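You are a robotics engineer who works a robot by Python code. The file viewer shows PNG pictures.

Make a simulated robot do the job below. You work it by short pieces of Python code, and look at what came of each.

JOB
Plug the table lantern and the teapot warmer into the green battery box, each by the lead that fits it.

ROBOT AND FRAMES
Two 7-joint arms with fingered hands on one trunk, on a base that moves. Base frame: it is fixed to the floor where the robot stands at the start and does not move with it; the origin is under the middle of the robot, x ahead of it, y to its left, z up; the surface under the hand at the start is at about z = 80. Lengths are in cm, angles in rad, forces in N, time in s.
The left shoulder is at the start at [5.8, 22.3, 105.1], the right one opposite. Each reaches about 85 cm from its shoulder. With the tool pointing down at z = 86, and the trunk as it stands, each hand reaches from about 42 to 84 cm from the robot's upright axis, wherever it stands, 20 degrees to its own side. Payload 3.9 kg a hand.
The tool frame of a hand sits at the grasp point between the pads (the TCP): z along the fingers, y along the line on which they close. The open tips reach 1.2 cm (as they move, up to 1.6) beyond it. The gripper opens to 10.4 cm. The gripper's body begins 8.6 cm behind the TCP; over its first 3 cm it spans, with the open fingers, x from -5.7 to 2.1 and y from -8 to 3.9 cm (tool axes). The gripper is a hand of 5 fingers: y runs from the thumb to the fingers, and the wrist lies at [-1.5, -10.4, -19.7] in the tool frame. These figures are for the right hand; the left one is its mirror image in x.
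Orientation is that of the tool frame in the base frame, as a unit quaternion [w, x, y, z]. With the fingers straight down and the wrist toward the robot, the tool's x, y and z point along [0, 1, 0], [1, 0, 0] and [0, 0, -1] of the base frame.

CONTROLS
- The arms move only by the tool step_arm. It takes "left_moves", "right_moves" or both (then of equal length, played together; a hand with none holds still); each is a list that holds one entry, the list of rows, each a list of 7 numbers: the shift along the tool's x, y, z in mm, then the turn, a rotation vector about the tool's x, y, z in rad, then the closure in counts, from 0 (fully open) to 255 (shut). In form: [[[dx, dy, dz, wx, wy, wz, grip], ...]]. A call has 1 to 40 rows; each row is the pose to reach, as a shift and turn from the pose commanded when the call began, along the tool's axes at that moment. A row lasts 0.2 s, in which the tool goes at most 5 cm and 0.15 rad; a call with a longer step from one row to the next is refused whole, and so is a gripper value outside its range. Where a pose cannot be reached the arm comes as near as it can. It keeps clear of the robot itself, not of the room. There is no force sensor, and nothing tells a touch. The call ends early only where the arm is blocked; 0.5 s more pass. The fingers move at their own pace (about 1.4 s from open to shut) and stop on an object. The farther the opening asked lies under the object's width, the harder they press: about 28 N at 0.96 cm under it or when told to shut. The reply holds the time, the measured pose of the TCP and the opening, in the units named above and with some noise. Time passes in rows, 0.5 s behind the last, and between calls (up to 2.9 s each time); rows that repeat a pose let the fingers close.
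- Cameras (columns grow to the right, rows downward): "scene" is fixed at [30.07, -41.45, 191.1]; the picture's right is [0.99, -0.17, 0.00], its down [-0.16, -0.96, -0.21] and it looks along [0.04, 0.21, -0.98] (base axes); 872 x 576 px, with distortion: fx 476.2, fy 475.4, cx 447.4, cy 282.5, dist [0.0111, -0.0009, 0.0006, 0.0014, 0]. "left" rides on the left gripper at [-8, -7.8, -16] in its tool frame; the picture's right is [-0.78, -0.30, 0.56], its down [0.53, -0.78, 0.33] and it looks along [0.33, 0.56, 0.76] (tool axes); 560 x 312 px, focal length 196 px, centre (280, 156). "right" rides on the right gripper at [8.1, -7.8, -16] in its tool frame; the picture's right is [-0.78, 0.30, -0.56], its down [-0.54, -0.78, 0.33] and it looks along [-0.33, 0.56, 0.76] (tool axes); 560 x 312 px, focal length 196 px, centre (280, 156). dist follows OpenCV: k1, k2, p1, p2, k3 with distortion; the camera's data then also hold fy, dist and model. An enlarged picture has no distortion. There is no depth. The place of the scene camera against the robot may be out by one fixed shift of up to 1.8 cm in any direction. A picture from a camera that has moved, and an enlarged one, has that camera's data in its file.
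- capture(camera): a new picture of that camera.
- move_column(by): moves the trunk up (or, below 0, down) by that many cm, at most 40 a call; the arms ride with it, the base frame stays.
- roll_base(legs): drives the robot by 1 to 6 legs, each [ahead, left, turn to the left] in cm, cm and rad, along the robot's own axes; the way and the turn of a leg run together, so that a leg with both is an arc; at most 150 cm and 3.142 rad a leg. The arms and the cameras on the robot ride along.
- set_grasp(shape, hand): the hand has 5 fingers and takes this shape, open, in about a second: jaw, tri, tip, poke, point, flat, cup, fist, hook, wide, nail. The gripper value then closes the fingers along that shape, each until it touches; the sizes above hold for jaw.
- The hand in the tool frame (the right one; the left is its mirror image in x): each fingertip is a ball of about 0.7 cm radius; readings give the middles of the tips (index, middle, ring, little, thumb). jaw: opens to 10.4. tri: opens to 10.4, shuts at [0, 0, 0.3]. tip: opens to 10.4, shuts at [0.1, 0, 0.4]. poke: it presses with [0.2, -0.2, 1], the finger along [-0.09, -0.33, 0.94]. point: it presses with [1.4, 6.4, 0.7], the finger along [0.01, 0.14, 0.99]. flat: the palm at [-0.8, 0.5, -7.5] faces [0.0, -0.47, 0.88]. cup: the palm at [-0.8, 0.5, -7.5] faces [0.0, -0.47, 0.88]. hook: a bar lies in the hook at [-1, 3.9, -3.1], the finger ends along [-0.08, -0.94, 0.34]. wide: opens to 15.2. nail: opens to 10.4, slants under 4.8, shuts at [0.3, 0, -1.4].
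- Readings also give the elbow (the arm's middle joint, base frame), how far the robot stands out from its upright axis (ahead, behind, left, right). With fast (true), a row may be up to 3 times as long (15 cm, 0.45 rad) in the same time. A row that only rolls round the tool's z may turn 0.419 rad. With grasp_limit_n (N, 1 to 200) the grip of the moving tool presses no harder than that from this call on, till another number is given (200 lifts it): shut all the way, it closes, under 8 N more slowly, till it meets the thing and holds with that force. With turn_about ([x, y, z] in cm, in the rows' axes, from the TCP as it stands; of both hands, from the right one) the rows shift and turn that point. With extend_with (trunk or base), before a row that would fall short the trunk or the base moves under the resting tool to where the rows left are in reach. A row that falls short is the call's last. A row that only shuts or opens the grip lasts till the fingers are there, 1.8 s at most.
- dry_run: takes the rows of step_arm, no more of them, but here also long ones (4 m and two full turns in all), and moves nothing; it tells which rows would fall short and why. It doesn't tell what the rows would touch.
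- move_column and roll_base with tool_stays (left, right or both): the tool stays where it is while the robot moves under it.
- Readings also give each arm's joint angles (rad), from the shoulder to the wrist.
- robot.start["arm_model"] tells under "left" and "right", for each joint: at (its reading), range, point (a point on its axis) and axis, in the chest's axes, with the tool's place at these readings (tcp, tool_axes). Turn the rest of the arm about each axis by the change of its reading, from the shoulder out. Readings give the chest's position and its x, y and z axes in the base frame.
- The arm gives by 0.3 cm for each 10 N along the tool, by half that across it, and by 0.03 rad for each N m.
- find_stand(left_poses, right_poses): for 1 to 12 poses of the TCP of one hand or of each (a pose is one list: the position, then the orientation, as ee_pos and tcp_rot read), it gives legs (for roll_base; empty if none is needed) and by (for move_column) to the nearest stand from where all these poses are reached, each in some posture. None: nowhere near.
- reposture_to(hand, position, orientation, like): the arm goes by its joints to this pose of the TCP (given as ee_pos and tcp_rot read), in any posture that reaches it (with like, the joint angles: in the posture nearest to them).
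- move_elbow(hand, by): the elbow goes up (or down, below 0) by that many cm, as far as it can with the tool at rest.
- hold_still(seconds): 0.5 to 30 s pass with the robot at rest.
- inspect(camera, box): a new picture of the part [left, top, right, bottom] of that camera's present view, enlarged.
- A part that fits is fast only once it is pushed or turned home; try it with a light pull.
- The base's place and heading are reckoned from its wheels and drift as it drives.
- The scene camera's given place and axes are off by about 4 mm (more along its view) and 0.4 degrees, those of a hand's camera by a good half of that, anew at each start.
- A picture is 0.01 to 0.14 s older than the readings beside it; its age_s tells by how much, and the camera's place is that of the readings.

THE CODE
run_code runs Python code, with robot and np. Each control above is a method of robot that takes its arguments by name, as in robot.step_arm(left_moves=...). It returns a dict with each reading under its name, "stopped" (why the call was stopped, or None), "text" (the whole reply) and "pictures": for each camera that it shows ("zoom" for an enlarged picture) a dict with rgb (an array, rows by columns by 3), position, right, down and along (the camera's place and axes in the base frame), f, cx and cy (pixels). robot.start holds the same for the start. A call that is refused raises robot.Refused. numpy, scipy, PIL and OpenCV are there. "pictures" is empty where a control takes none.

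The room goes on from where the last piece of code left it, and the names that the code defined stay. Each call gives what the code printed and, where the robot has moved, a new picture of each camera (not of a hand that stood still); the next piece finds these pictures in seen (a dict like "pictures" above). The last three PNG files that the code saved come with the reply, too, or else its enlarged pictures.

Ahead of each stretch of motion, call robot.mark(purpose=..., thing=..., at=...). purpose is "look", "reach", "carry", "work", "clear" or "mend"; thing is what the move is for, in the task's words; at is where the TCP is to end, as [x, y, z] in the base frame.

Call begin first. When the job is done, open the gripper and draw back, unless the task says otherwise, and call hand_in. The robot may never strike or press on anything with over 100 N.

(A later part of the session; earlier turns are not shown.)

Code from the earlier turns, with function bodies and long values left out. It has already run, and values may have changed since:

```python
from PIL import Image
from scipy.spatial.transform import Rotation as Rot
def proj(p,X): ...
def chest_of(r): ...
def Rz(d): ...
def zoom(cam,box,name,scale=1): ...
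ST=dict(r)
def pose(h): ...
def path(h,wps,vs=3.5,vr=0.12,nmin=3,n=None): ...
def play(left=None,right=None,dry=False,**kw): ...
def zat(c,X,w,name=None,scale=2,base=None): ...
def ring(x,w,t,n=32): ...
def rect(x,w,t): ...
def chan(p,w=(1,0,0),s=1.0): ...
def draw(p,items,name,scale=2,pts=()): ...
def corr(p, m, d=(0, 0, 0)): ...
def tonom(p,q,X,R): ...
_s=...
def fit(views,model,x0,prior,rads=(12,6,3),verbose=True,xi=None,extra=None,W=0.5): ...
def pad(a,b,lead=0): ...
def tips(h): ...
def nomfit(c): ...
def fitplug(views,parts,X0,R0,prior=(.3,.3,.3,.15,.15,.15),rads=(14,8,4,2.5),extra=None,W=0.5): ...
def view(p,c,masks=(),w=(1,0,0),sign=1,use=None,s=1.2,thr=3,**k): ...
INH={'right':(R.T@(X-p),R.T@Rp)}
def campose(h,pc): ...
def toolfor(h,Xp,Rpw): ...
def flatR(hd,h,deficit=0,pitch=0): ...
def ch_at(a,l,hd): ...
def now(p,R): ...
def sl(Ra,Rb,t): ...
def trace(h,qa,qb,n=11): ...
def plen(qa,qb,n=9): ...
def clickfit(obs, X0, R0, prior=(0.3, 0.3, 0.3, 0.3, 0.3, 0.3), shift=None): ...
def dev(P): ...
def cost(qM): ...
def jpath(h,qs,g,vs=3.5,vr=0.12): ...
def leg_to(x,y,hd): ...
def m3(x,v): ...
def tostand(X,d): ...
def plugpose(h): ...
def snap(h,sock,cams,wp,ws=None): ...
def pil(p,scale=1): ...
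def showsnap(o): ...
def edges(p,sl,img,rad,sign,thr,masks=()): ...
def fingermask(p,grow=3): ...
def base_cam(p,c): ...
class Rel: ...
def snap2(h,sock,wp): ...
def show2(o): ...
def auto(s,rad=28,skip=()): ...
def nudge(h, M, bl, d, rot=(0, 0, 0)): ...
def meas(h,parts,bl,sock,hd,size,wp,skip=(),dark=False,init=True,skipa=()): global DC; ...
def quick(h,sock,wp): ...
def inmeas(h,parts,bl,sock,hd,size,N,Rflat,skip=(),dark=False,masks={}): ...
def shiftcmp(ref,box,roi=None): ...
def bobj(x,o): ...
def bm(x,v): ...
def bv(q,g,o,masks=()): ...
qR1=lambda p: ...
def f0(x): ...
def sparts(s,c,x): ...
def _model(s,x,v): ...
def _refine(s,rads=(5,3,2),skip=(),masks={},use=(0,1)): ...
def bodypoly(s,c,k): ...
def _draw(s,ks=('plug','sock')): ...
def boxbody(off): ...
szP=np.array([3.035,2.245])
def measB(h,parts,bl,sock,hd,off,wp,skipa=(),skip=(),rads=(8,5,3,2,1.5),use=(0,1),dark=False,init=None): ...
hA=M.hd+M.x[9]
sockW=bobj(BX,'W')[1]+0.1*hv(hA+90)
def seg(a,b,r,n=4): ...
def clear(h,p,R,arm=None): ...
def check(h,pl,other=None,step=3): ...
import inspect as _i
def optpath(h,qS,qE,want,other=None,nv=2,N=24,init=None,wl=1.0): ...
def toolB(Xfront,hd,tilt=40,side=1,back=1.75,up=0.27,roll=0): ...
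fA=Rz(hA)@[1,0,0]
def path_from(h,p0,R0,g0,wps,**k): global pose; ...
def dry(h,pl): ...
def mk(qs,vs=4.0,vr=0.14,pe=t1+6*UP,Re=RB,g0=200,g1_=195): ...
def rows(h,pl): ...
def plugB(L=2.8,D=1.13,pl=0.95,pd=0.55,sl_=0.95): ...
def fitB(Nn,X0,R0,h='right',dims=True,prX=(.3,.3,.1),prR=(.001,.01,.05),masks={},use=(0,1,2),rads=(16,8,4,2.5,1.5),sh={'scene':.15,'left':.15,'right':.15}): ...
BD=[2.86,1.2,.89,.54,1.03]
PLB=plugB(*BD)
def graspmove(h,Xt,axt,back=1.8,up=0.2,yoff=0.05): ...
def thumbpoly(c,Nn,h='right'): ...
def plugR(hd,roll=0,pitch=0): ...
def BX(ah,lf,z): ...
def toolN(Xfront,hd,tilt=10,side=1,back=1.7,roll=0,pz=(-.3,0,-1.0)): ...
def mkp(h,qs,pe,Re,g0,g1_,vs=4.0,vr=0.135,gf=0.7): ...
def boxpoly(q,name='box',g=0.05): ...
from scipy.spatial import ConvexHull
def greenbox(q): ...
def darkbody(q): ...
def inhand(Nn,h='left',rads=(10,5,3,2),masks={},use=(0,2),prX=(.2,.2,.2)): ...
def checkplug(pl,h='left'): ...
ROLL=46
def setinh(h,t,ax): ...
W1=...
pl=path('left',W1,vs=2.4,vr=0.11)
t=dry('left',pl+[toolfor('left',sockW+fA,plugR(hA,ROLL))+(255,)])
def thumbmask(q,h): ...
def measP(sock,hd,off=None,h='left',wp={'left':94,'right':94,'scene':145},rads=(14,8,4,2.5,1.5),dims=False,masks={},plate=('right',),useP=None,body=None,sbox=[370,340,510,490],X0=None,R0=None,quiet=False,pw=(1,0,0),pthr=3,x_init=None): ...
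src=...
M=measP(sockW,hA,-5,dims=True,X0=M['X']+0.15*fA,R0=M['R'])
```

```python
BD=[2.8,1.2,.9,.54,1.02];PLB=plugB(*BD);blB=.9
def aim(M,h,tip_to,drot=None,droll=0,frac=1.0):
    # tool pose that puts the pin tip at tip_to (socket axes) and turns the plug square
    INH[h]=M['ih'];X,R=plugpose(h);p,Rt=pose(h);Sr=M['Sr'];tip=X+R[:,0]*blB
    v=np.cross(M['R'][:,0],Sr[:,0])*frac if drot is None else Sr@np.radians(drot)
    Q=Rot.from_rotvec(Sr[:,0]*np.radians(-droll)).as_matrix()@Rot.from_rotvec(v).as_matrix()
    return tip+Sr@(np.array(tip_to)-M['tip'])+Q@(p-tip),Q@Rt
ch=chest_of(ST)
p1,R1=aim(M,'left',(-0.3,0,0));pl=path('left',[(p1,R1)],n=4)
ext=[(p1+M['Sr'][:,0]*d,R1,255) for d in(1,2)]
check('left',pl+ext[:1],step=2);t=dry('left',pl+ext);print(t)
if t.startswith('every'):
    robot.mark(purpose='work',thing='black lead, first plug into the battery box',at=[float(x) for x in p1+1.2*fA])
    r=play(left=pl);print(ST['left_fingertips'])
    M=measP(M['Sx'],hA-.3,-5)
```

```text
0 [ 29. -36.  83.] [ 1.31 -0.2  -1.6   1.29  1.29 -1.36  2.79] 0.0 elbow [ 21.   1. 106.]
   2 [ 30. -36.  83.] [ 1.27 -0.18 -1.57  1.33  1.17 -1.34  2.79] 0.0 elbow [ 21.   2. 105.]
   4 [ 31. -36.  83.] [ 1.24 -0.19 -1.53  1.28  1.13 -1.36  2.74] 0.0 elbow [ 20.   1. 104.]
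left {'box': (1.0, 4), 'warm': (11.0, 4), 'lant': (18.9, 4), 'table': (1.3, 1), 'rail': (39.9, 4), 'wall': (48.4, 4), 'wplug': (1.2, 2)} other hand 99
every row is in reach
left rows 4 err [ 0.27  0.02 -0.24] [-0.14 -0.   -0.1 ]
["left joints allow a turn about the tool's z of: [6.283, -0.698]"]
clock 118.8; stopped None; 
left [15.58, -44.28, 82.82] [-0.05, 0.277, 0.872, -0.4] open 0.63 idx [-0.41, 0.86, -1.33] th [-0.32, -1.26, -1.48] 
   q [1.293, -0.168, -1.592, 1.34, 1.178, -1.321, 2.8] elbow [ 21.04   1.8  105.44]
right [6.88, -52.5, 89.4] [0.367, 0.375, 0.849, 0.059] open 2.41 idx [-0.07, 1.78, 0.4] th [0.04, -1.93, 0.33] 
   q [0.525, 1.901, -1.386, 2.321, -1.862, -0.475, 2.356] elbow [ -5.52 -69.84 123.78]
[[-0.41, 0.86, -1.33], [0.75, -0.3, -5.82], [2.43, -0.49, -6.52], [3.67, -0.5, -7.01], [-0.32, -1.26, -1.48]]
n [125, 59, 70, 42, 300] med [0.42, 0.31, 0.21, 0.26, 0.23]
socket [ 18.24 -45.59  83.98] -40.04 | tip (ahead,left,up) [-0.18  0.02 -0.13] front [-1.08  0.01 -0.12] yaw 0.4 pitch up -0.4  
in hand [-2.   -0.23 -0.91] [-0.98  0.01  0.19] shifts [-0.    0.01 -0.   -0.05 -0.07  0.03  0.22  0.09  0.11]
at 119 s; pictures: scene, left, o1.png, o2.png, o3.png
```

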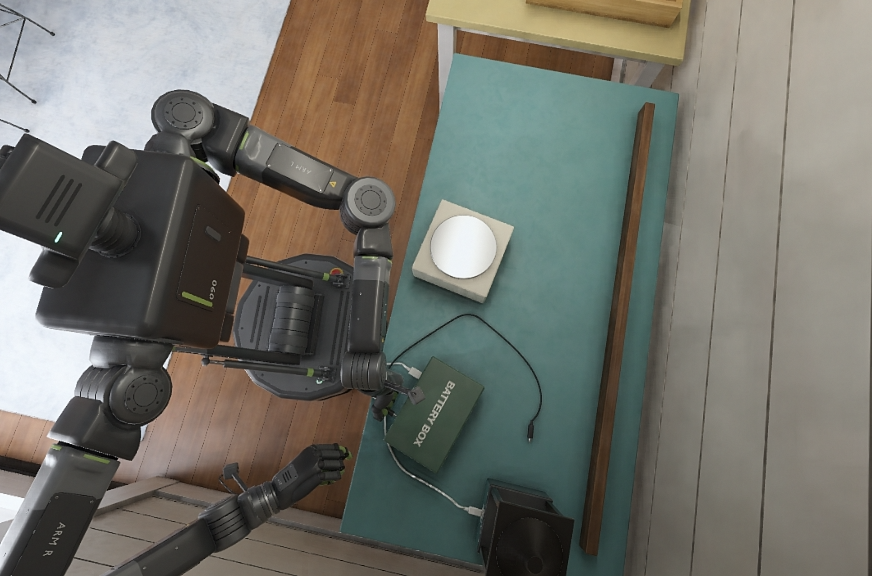

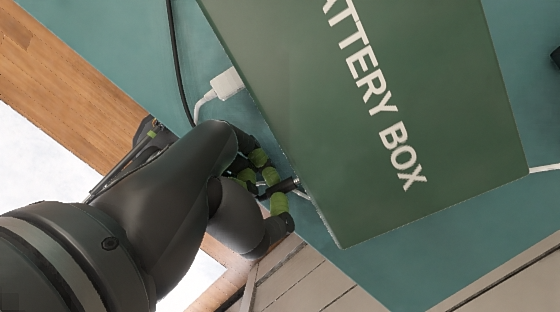

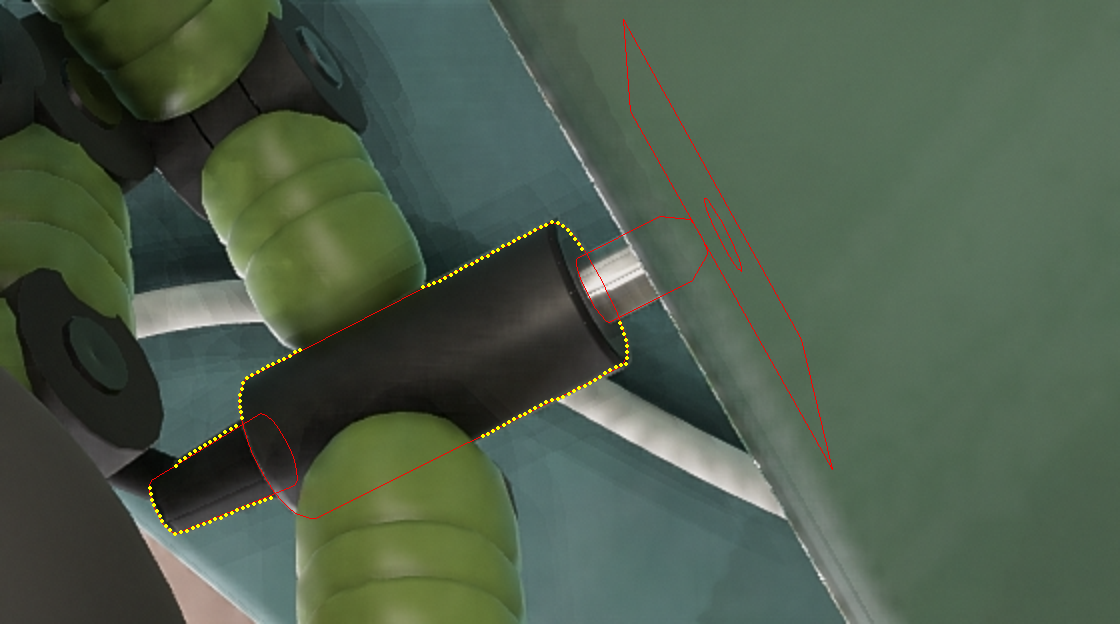

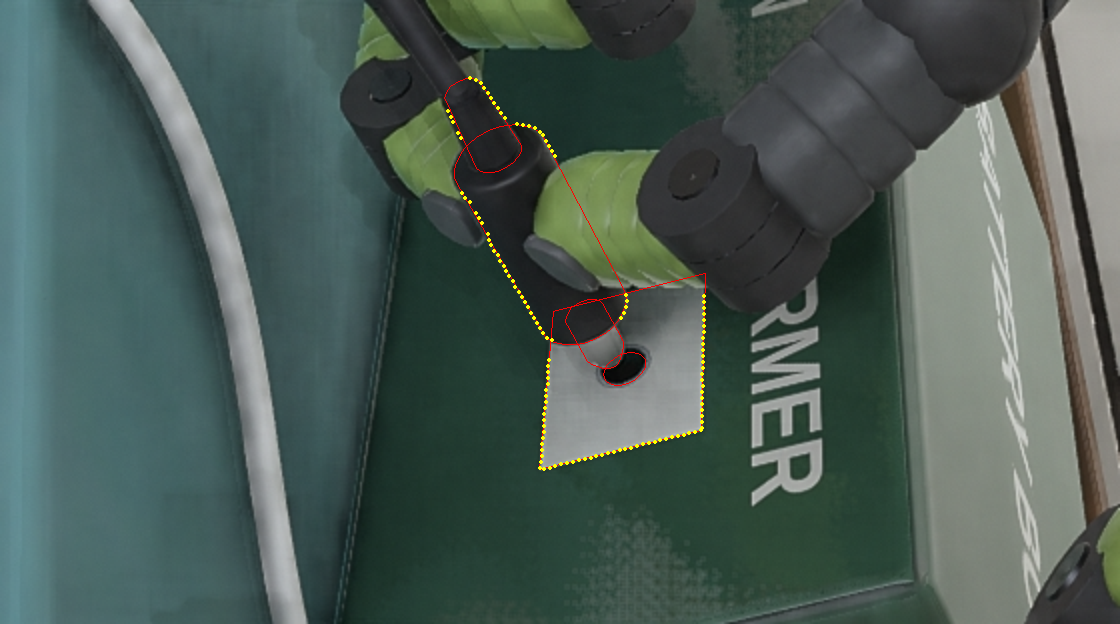

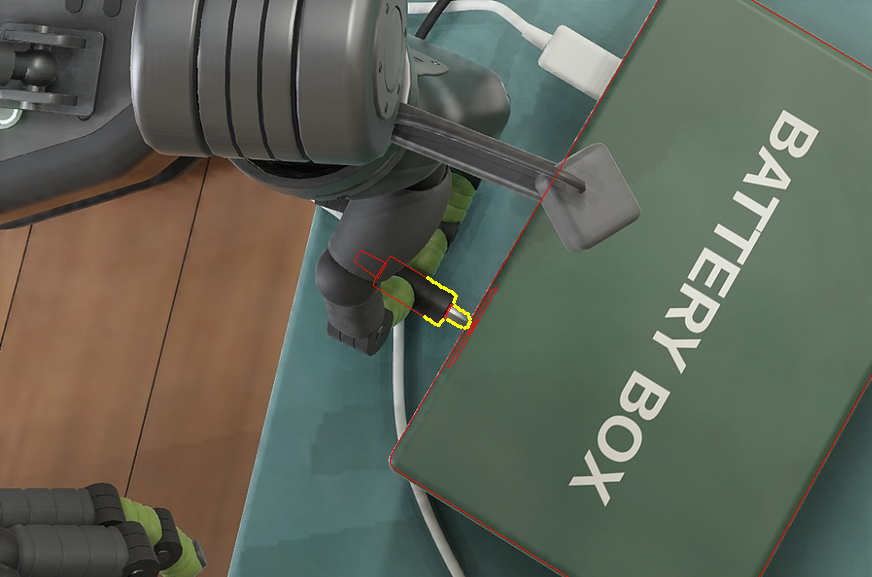

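```python
INH['left']=M['ih'];Sr=M['Sr'];p,R=pose('left')
pl=[(p+Sr@np.array(d),R,255) for d in((0.0,-.02,.13),(.15,-.02,.14),(.4,-.02,.14),(.6,-.02,.14))]
r=play(left=pl);print(ST['left_fingertips'])
USEP={'left':[0,2],'right':[0,2],'scene':[0]}
M=measP(M['Sx'],hA-.3,-5,rads=(10,5,3,2,1.5))
```

```text
left rows 4 err [-0.16  0.12  0.17] [ 0.12 -0.09  0.17]
["left joints allow a turn about the tool's z of: [4.363, -0.698]"]
clock 119.9; stopped None; 
left [15.87, -44.56, 83.13] [-0.049, 0.276, 0.873, -0.399] open 0.57 idx [-0.33, 0.93, -1.46] th [-0.22, -1.35, -1.51] 
   q [1.297, -0.175, -1.583, 1.319, 1.187, -1.323, 2.78] elbow [ 20.66   2.   105.58]
right [6.98, -52.4, 89.43] [0.367, 0.375, 0.849, 0.059] open 2.41 idx [-0.07, 1.78, 0.4] th [0.04, -1.93, 0.33] 
   q [0.525, 1.901, -1.386, 2.321, -1.862, -0.475, 2.356] elbow [ -5.52 -69.84 123.78]
[[-0.33, 0.93, -1.46], [0.75, -0.3, -5.82], [2.43, -0.49, -6.52], [3.67, -0.5, -7.01], [-0.22, -1.35, -1.51]]
n [115, 47, 69, 22, 295] med [0.39, 0.24, 0.06, 0.25, 0.24]
socket [ 18.28 -45.53  83.99] -40.02 | tip (ahead,left,up) [ 0.12 -0.06  0.01] front [-0.78 -0.01  0.02] yaw -3.5 pitch up -0.8  
in hand [-1.84 -0.32 -0.82] [-0.97 -0.03  0.25] shifts [-0.    0.01 -0.01 -0.18 -0.1   0.09  0.26  0.03  0.12]
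at 120 s; pictures: scene, left, o1.png, o2.png, o3.png
```

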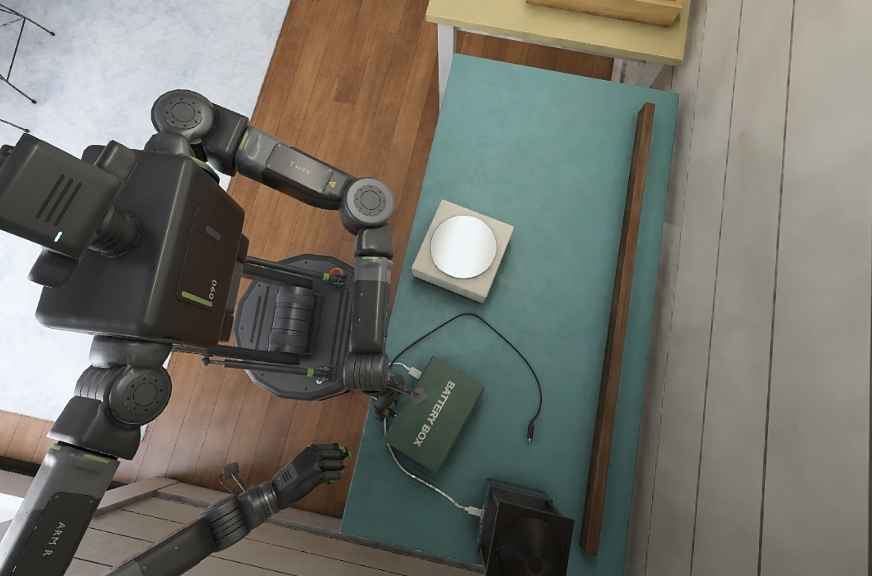

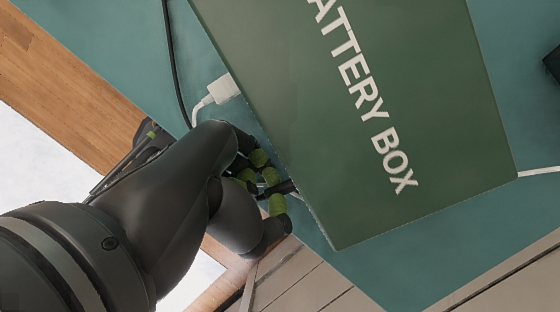

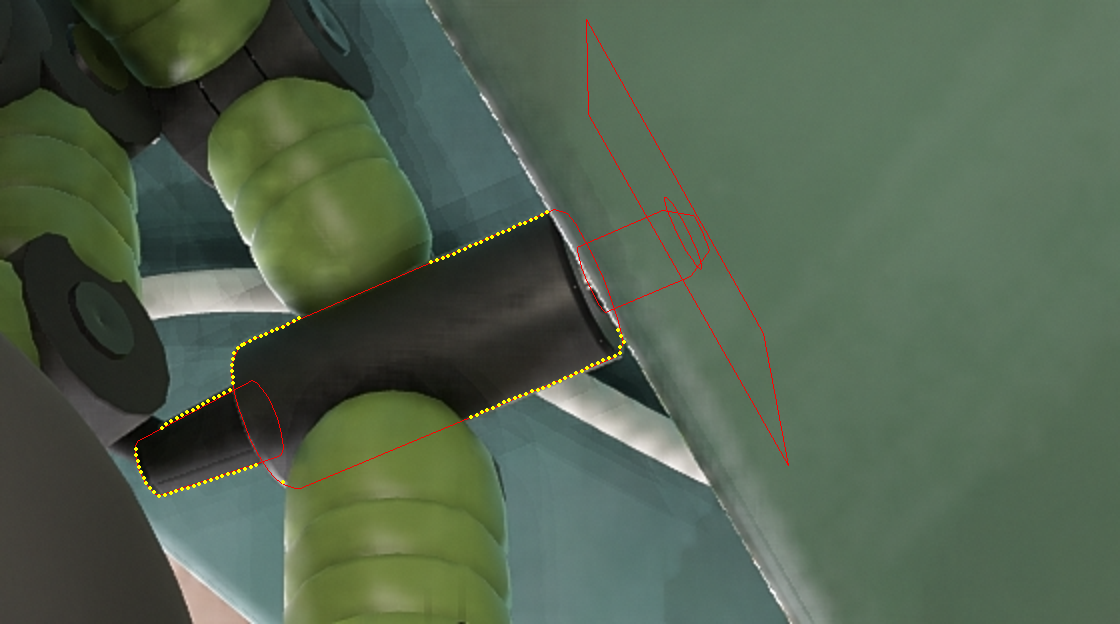

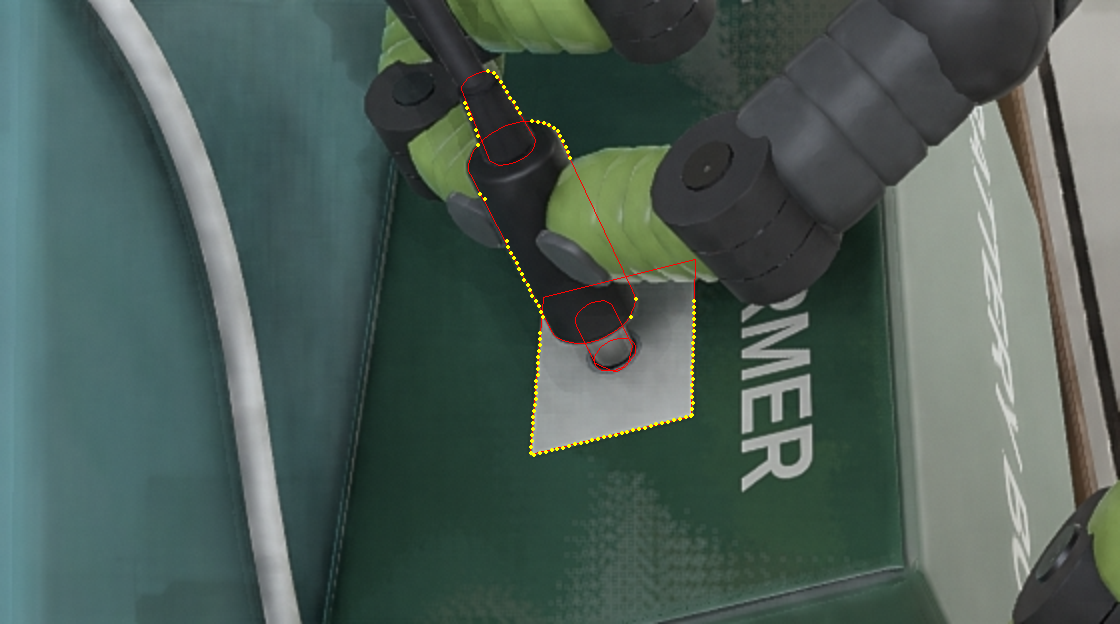

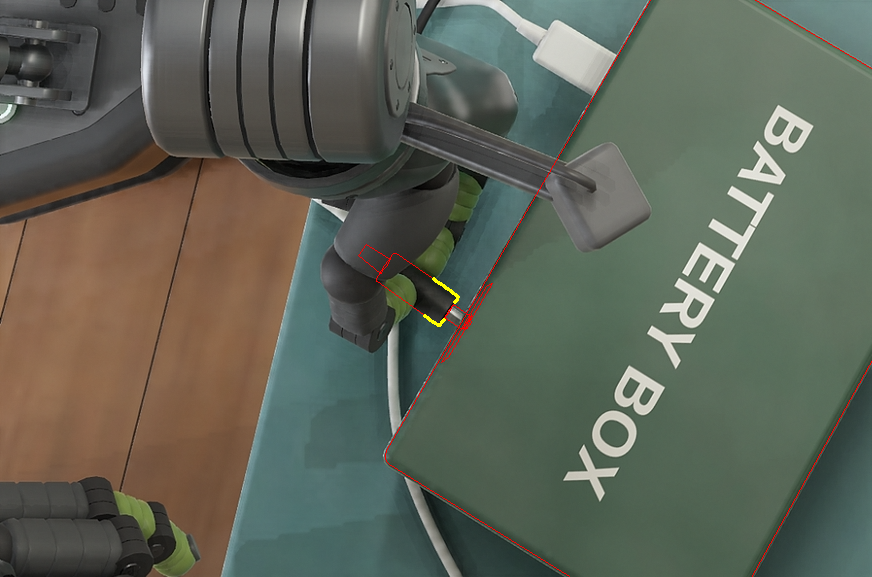

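```python
z=zat('right',M['Sx']-0.3*fA,94,'tmp.png');q=base_cam(z,'right');u,v=proj(q,M['Sx']).astype(int)
Image.fromarray(z['rgb'][v-60:v+50,u-70:u+70]).resize((1120,880),Image.BICUBIC).save('r.png')
z=zat('scene',M['Sx'],145,'tmp.png');q=base_cam(z,'scene');u,v=proj(q,M['Sx']).astype(int)
Image.fromarray(z['rgb'][v-80:v+50,u-110:u+50]).resize((1120,910),Image.BICUBIC).save('s.png')
print(M['x'][:10])
```

```text
[-0.06  0.07 -0.18 -0.    0.06 -0.04  0.04  0.05  0.   -0.06]
at 120 s; pictures: r.png, tmp.png, s.png
```

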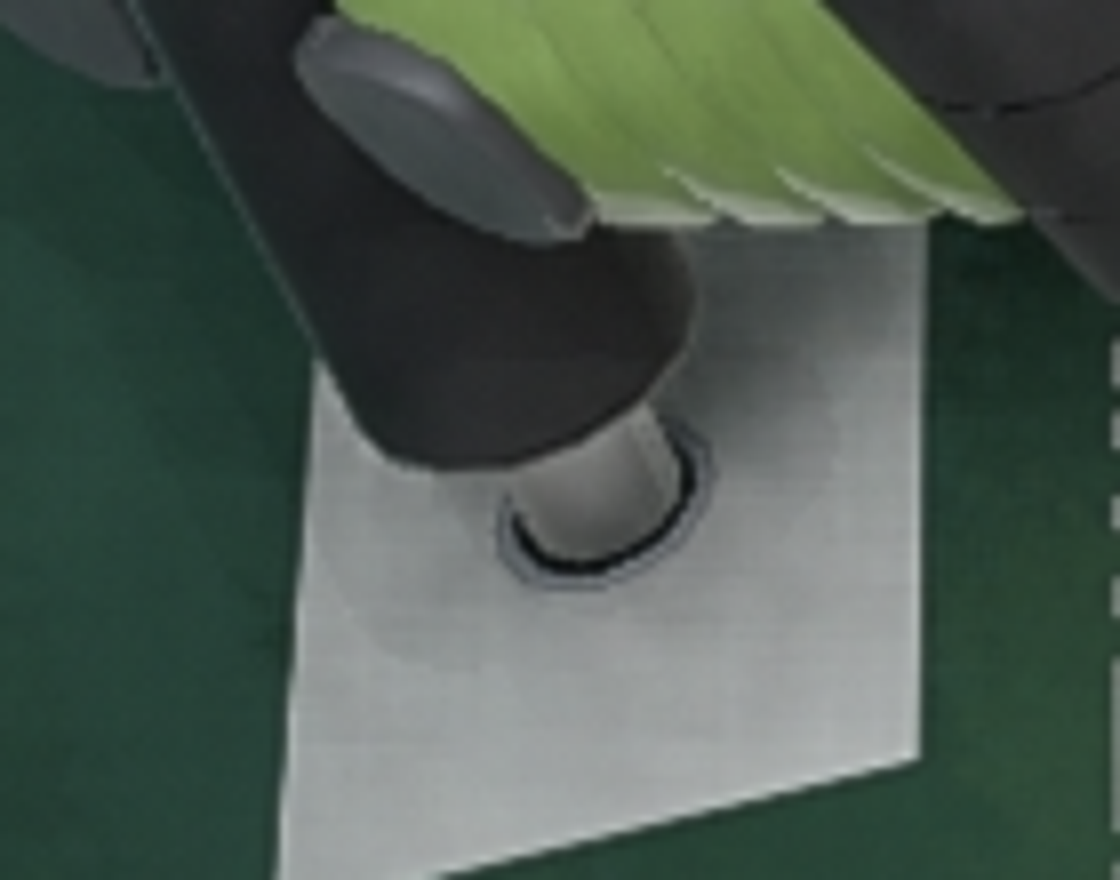

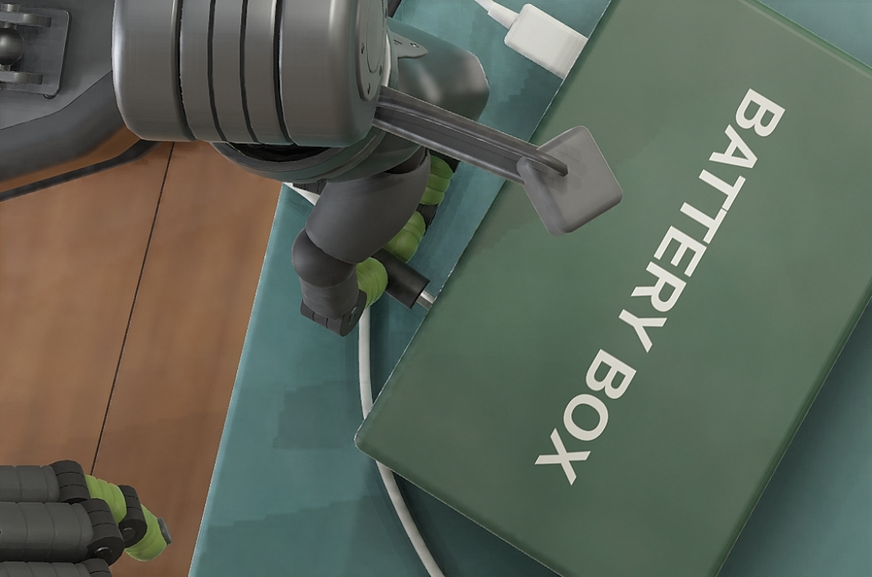

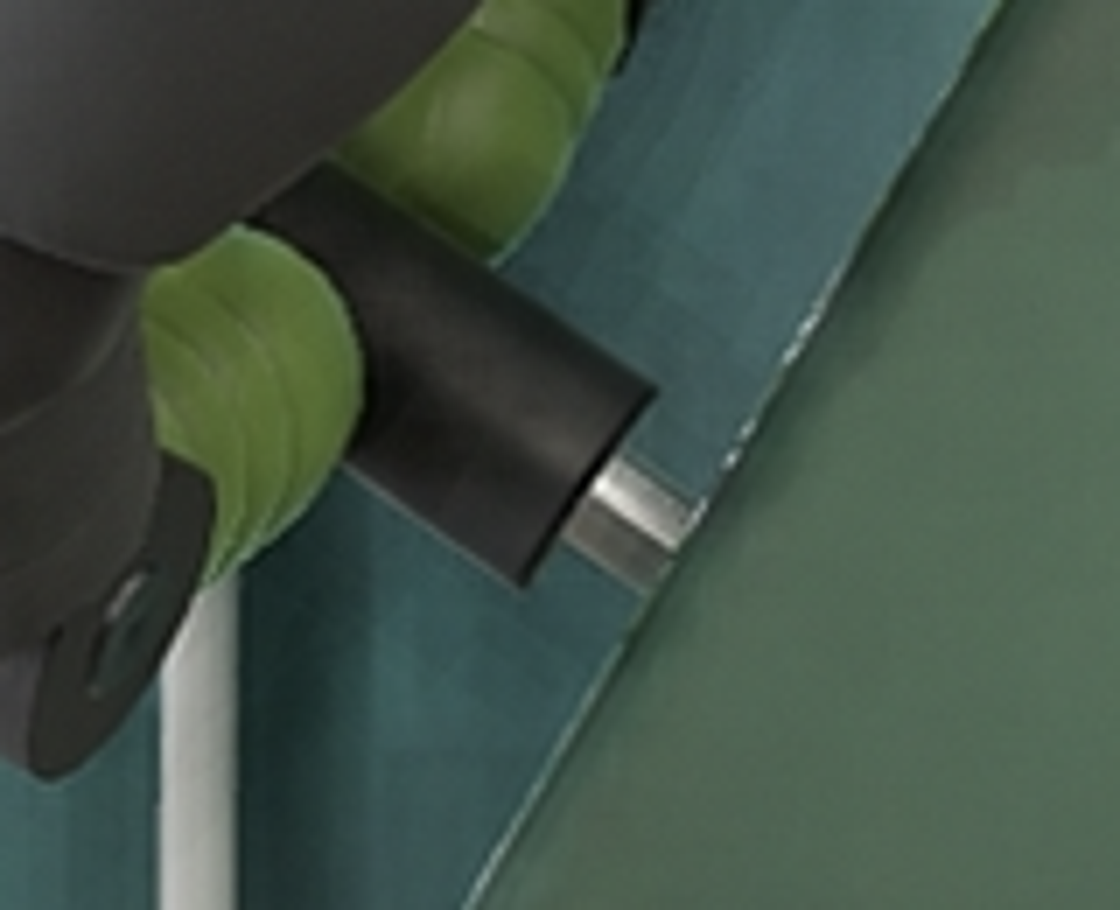

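```python
INH['left']=M['ih'];Sr=M['Sr'];p,R=pose('left')
pl=[(p+Sr@np.array(d),R,255) for d in((0.0,-.12,-.02),(.15,-.18,-.03),(.35,-.2,-.03),(.55,-.2,-.03),(.7,-.2,-.03))]
r=play(left=pl,grasp_limit_n=15);print(ST['left_fingertips'])
M=measP(M['Sx'],hA-.3,-5,rads=(14,8,4,2,1.5))
```

```text
left rows 5 err [-0.2   0.1  -0.06] [0.01 0.05 0.1 ]
["left joints allow a turn about the tool's z of: [4.014, -0.873]"]
clock 121.2; stopped None; 
left [16.08, -45.06, 83.04] [-0.049, 0.275, 0.873, -0.399] open 0.48 idx [-0.29, 0.93, -1.26] th [0.03, -1.15, -1.58] 
   q [1.295, -0.192, -1.58, 1.283, 1.189, -1.321, 2.765] elbow [ 21.     1.04 105.56]
right [6.94, -52.37, 89.45] [0.367, 0.375, 0.849, 0.059] open 2.41 idx [-0.07, 1.78, 0.4] th [0.04, -1.93, 0.33] 
   q [0.524, 1.901, -1.386, 2.32, -1.866, -0.476, 2.36] elbow [ -5.52 -69.84 123.78]
[[-0.29, 0.93, -1.26], [0.75, -0.3, -5.82], [2.53, -0.44, -6.52], [3.67, -0.5, -7.01], [0.03, -1.15, -1.58]]
n [92, 36, 59, 20, 299] med [0.48, 0.32, 0.17, 0.27, 0.24]
socket [ 18.31 -45.69  84.03] -40.02 | tip (ahead,left,up) [ 0.35 -0.07  0.03] front [-0.55 -0.11  0.  ] yaw 2.1 pitch up 2.0  
in hand [-1.69 -0.23 -1.08] [-0.99 -0.    0.15] shifts [-0.01  0.01 -0.   -0.09  0.04  0.09  0.31  0.17  0.05]
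at 121 s; pictures: scene, left, o1.png, o2.png, o3.png
```

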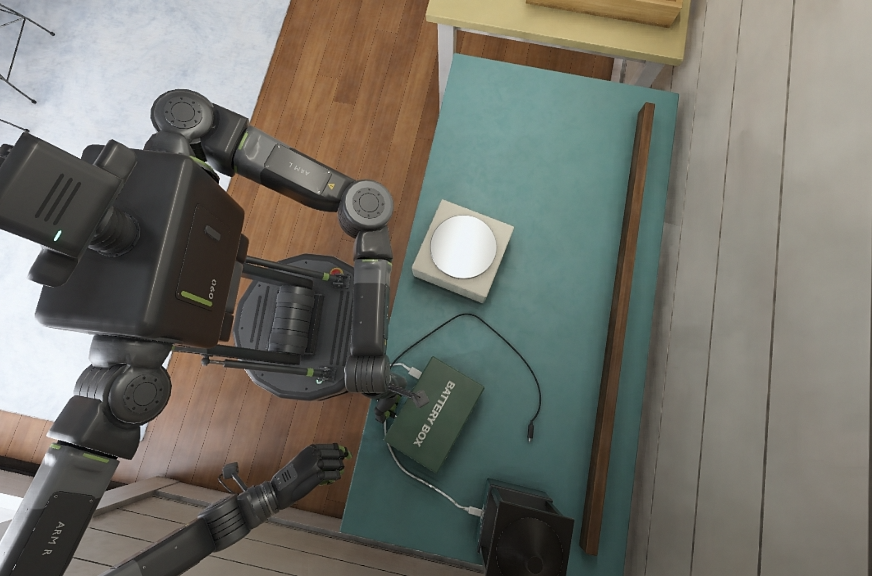

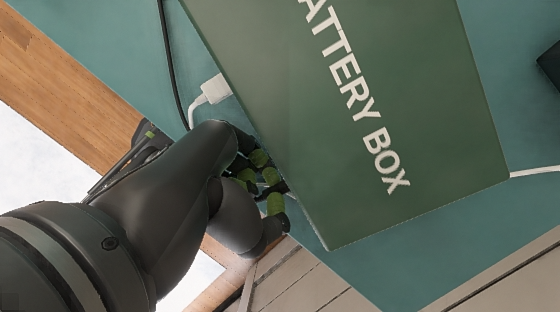

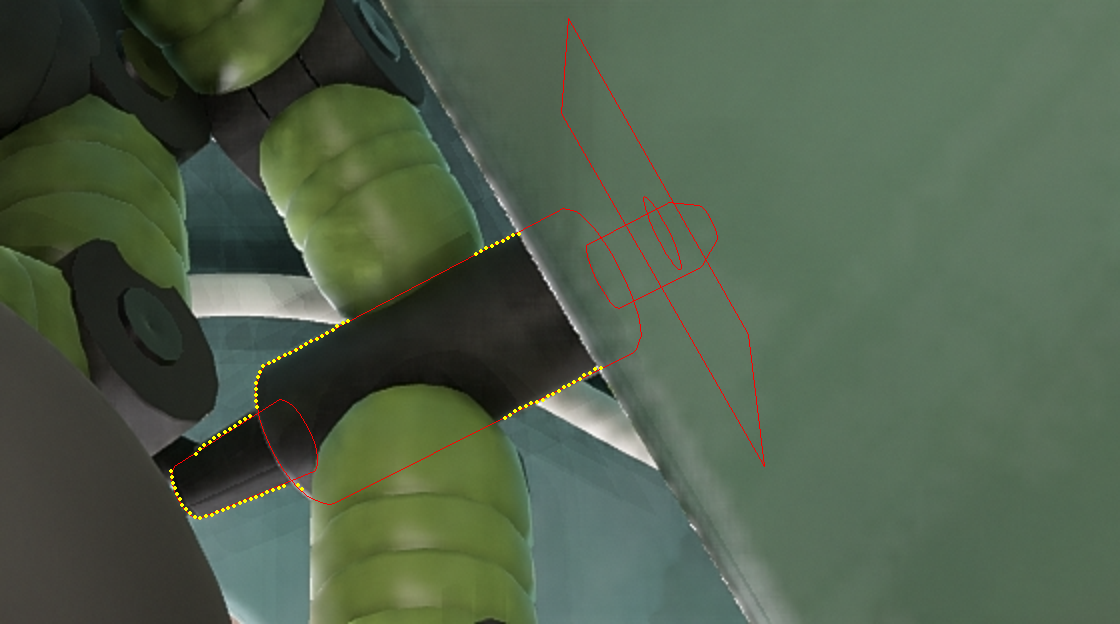

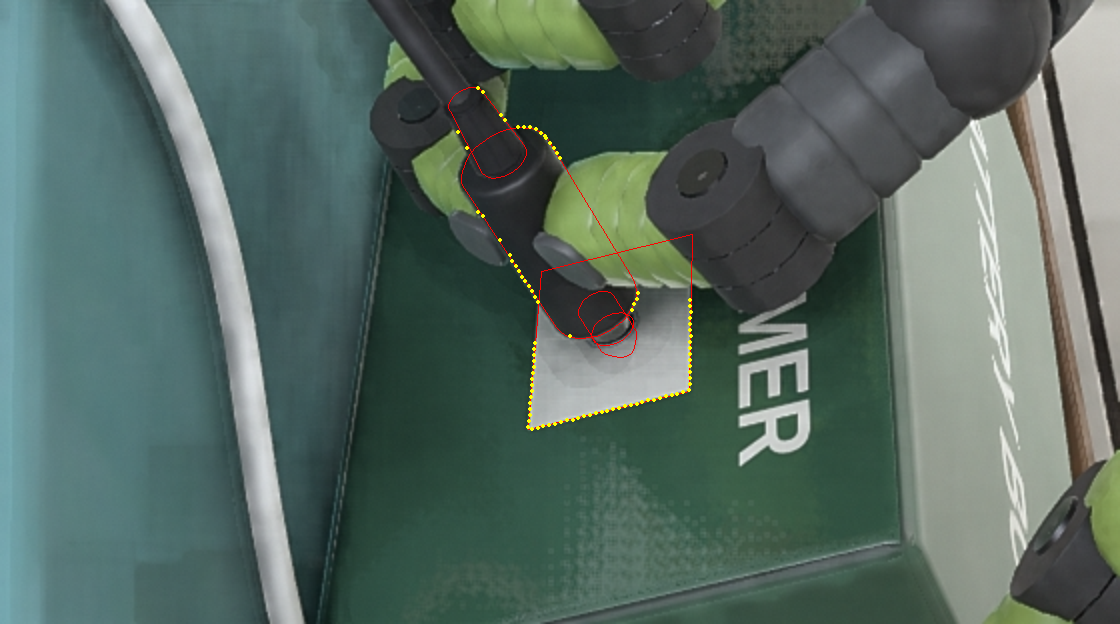

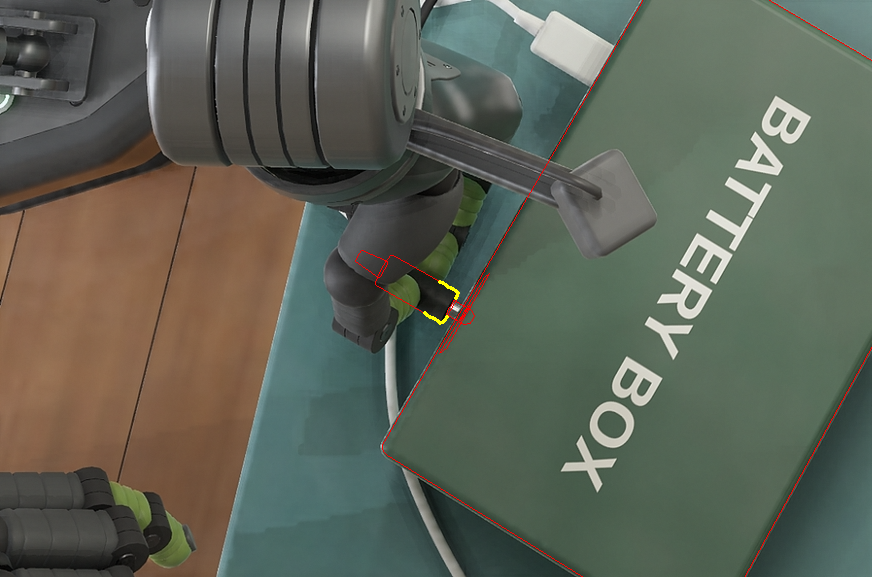

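```python
zb2=zoom('scene',[370,340,510,490],'tmp.png')
INH['left']=M['ih'];Sr=M['Sr'];p,R=pose('left')
pl=[(p+Sr@np.array(d),R,255) for d in((0.1,.06,.05),(.3,.08,.07),(.5,.08,.07),(.7,.08,.07))]
r=play(left=pl);print(ST['left_fingertips'])
M=measP(M['Sx'],hA-.3,-5,rads=(14,8,4,2,1.5))
shiftcmp(zb2,[370,340,510,490],(400,150,620,520))
```

```text
left rows 4 err [ 0.03  0.09 -0.05] [ 0.03  0.05 -0.15]
["left joints allow a turn about the tool's z of: [3.84, -1.047]"]
clock 122.5; stopped None; 
left [16.7, -45.36, 83.06] [-0.05, 0.276, 0.873, -0.399] open 0.49 idx [-0.29, 0.93, -1.26] th [0.03, -1.15, -1.58] 
   q [1.295, -0.204, -1.573, 1.248, 1.194, -1.319, 2.738] elbow [ 20.96   1.19 105.97]
right [6.85, -52.34, 89.46] [0.367, 0.375, 0.849, 0.058] open 2.41 idx [-0.07, 1.78, 0.4] th [0.04, -1.93, 0.33] 
   q [0.524, 1.901, -1.386, 2.318, -1.868, -0.476, 2.361] elbow [ -5.52 -69.84 123.78]
[[-0.29, 0.93, -1.26], [0.75, -0.3, -5.82], [2.53, -0.44, -6.52], [3.67, -0.5, -7.01], [0.03, -1.15, -1.58]]
n [64, 22, 59, 15, 294] med [0.57, 0.68, 0.17, 0.27, 0.24]
socket [ 18.38 -45.56  84.12] -40.03 | tip (ahead,left,up) [ 0.73 -0.15 -0.33] front [-0.17 -0.11 -0.26] yaw -2.4 pitch up -5.0  
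in hand [-1.5  -0.13 -0.82] [-0.96  0.03  0.28] shifts [-0.    0.01  0.    0.04 -0.06  0.02  0.36  0.01  0.  ]
shift cm (right,down) [0. 0.] turn deg 0.0 cc 0.999
at 123 s; pictures: scene, left, o2.png, o3.png, tmp.png
```

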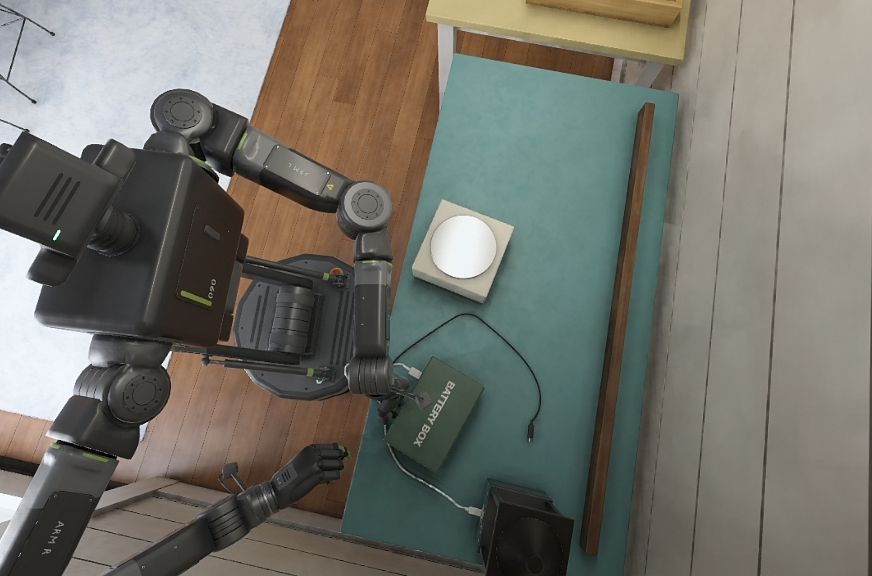

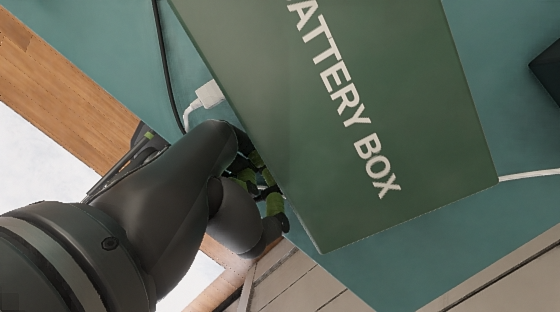

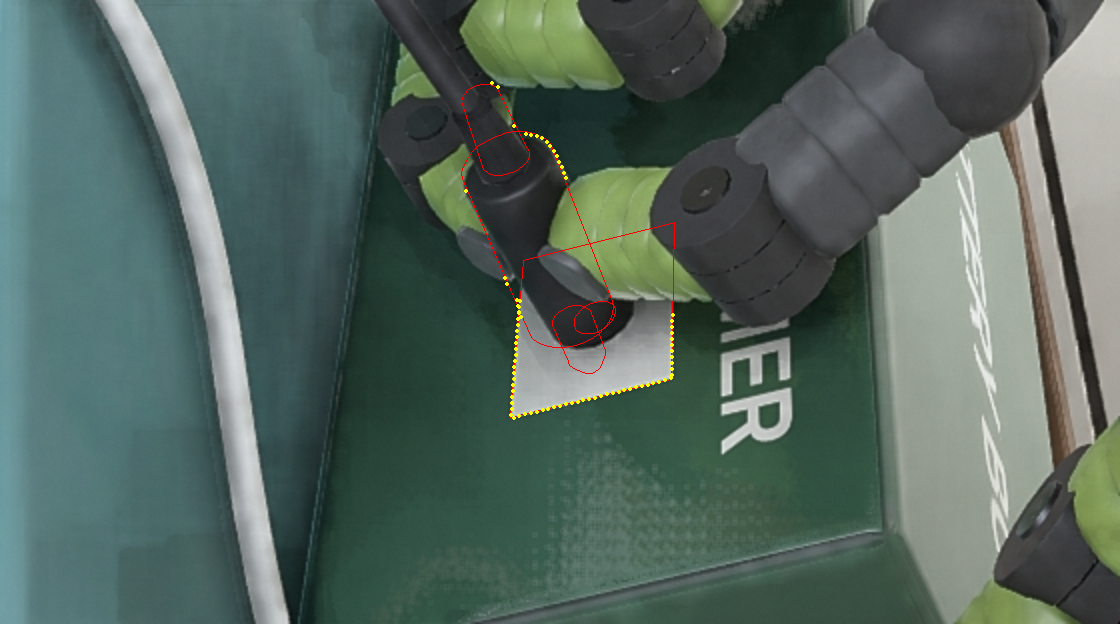

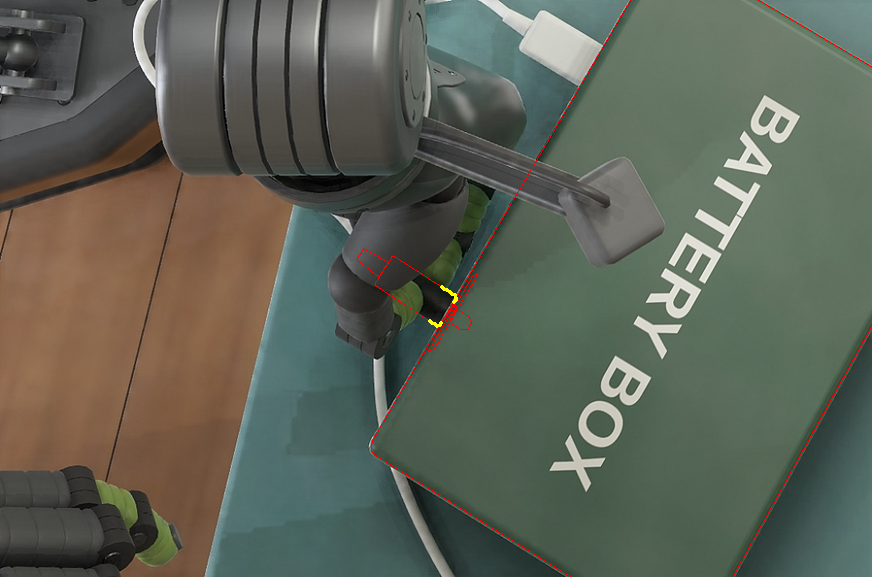

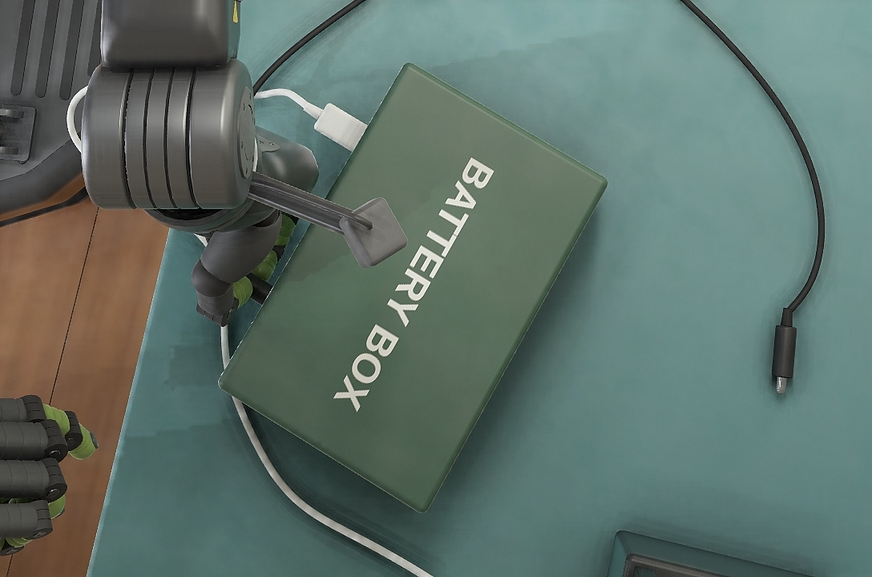

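```python
def depthP(sock,hd,c='right',d0=-0.1,h='left',w=(-2,2.35,0),pw=(1,0,0),pthr=3,masks=(),z=None,name='o1.png',tm=True):
    z=z or zat(c,sock-Rz(hd)@[1.2,0,0],94);q=base_cam(z,c);mk=list(masks)+[fingermask(q,2)]+([thumbmask(q,h)] if tm else [])
    def pz(x): R=Rz(hd+x[4])@Rot.from_euler('y',-x[5],degrees=True).as_matrix();return sock+x[:3]+R[:,0]*x[3],R
    m=lambda x,v:(PLB,)+pz(x) if v['k']=='plug' else([rect(0,*szP)],sock+x[:3],Rz(hd))
    x0=np.array([0,0,0,d0,0,0.]);pr=[.3,.3,.3,.5,4,4]
    X,R=pz(x0);uv=proj(q,PLB[0]@R.T+X);uv=uv[ConvexHull(uv).vertices];occ=uv.mean(0)+(uv-uv.mean(0))*1.25
    Vs=dict(p=q,k='sock',img=chan(q,pw,.8),sign=1,thr=pthr,step=2,masks=mk+[occ])
    x=fit([Vs],m,x0,pr,rads=(14,6,3),verbose=False)
    V=[Vs,dict(p=q,k='plug',img=chan(q,w,.8),sign=-1,thr=2,use=[0,2],step=2,masks=mk)]
    x=fit(V,m,x0,pr,rads=(8,4,2.5,1.5),xi=x);print('gap %.2f yaw %.1f pitch %.1f'%(-x[3],x[4],x[5]),'sd',fit.sd[3:],'socket',sock+x[:3])
    draw(q,[(PLB,)+pz(x),([rect(0,*szP)],sock+x[:3],Rz(hd))],name,2,pts=[e[6] for v in V for e in v['E']]);return x
sW=np.array([18.25,-45.58,84.0]);hW=-40.03
x=depthP(sW,hW)
```

```text
n [85, 77] med [0.01, 0.49]
gap -0.04 yaw -1.7 pitch 1.8 sd [0.03 1.77 0.79] socket [ 18.3  -45.61  84.09]
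at 123 s; pictures: tmp.png, o1.png
```

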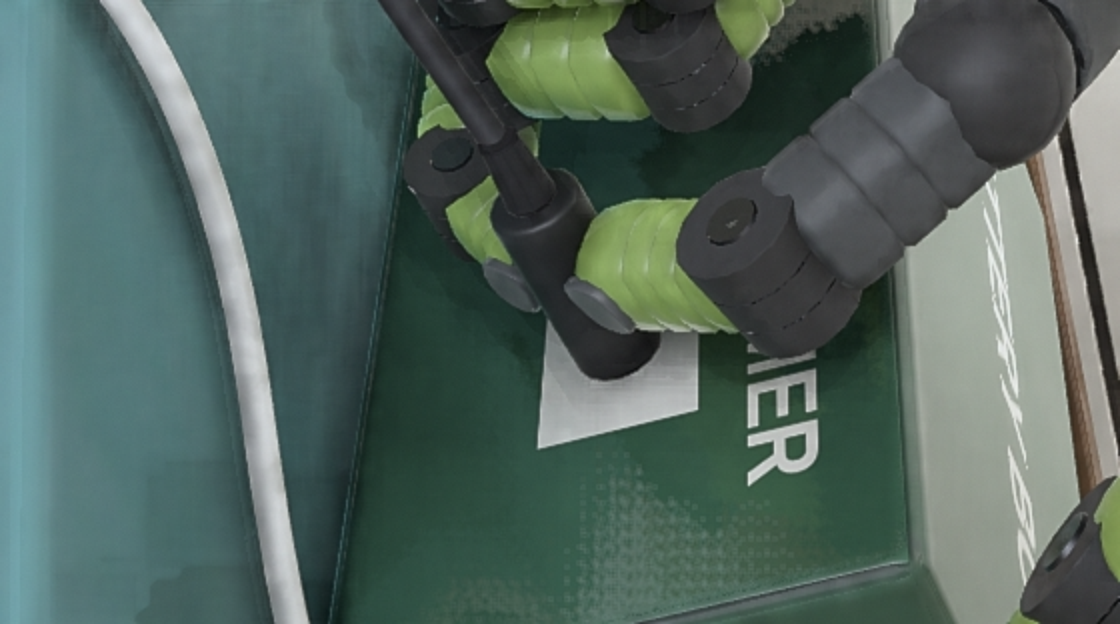

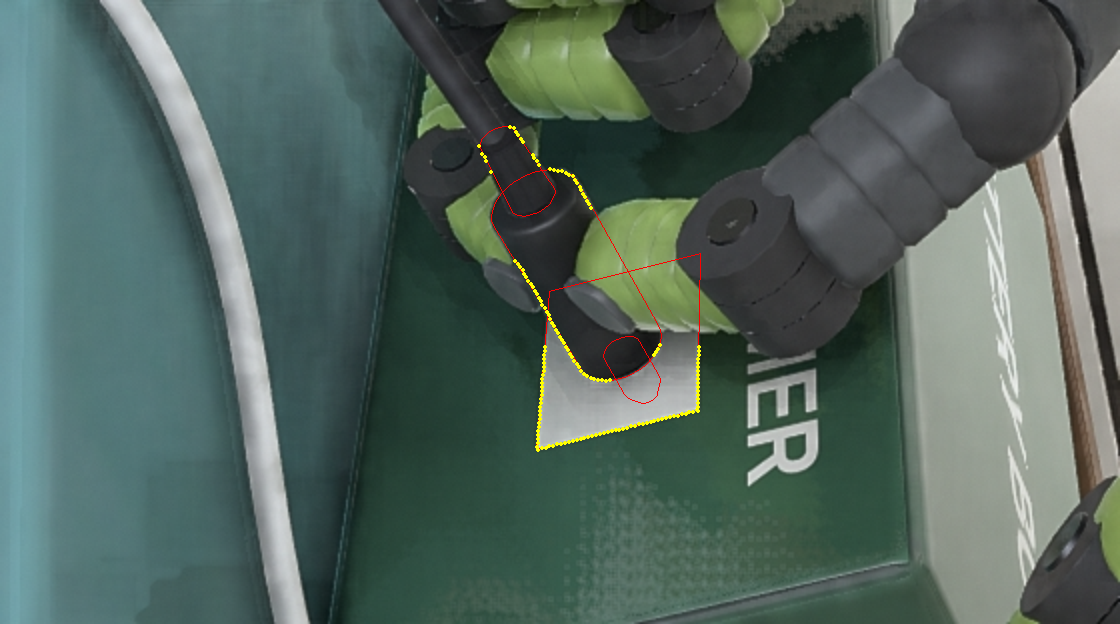

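```python
Sr=Rz(hW);p,R=pose('left');zref=zat('right',sW-Rz(hW)@[1.2,0,0],94)
r=play(left=[(p+Sr@np.array([.15,0,0]),R,255),(p+Sr@np.array([.3,0,0.02]),R,255)]);print(ST['left_fingertips'])
x=depthP(sW,hW)
shiftcmp(zb2,[370,340,510,490],(400,150,620,520))
```

```text
left rows 2 err [-0.1  -0.2  -0.03] [ 0.1  -0.03 -0.01]
["left joints allow a turn about the tool's z of: [3.84, -0.873]"]
clock 123.4; stopped None; 
left [16.83, -45.75, 83.05] [-0.05, 0.276, 0.873, -0.398] open 0.49 idx [-0.29, 0.93, -1.26] th [0.1, -1.18, -1.57] 
   q [1.297, -0.213, -1.569, 1.223, 1.197, -1.316, 2.723] elbow [ 20.85   0.55 105.68]
right [6.82, -52.44, 89.39] [0.366, 0.376, 0.849, 0.059] open 2.41 idx [-0.07, 1.78, 0.4] th [0.04, -1.93, 0.33] 
   q [0.525, 1.901, -1.386, 2.32, -1.864, -0.475, 2.358] elbow [ -5.52 -69.84 123.78]
[[-0.29, 0.93, -1.26], [0.75, -0.3, -5.82], [2.53, -0.44, -6.52], [3.67, -0.5, -7.01], [0.1, -1.18, -1.57]]
n [92, 59] med [0.24, 0.35]
gap 0.11 yaw -2.9 pitch 1.9 sd [0.07 2.72 1.1 ] socket [ 18.33 -46.14  84.09]
shift cm (right,down) [0.64 0.05] turn deg -2.26 cc 0.996
at 125 s; pictures: scene, left, o1.png, tmp.png
```

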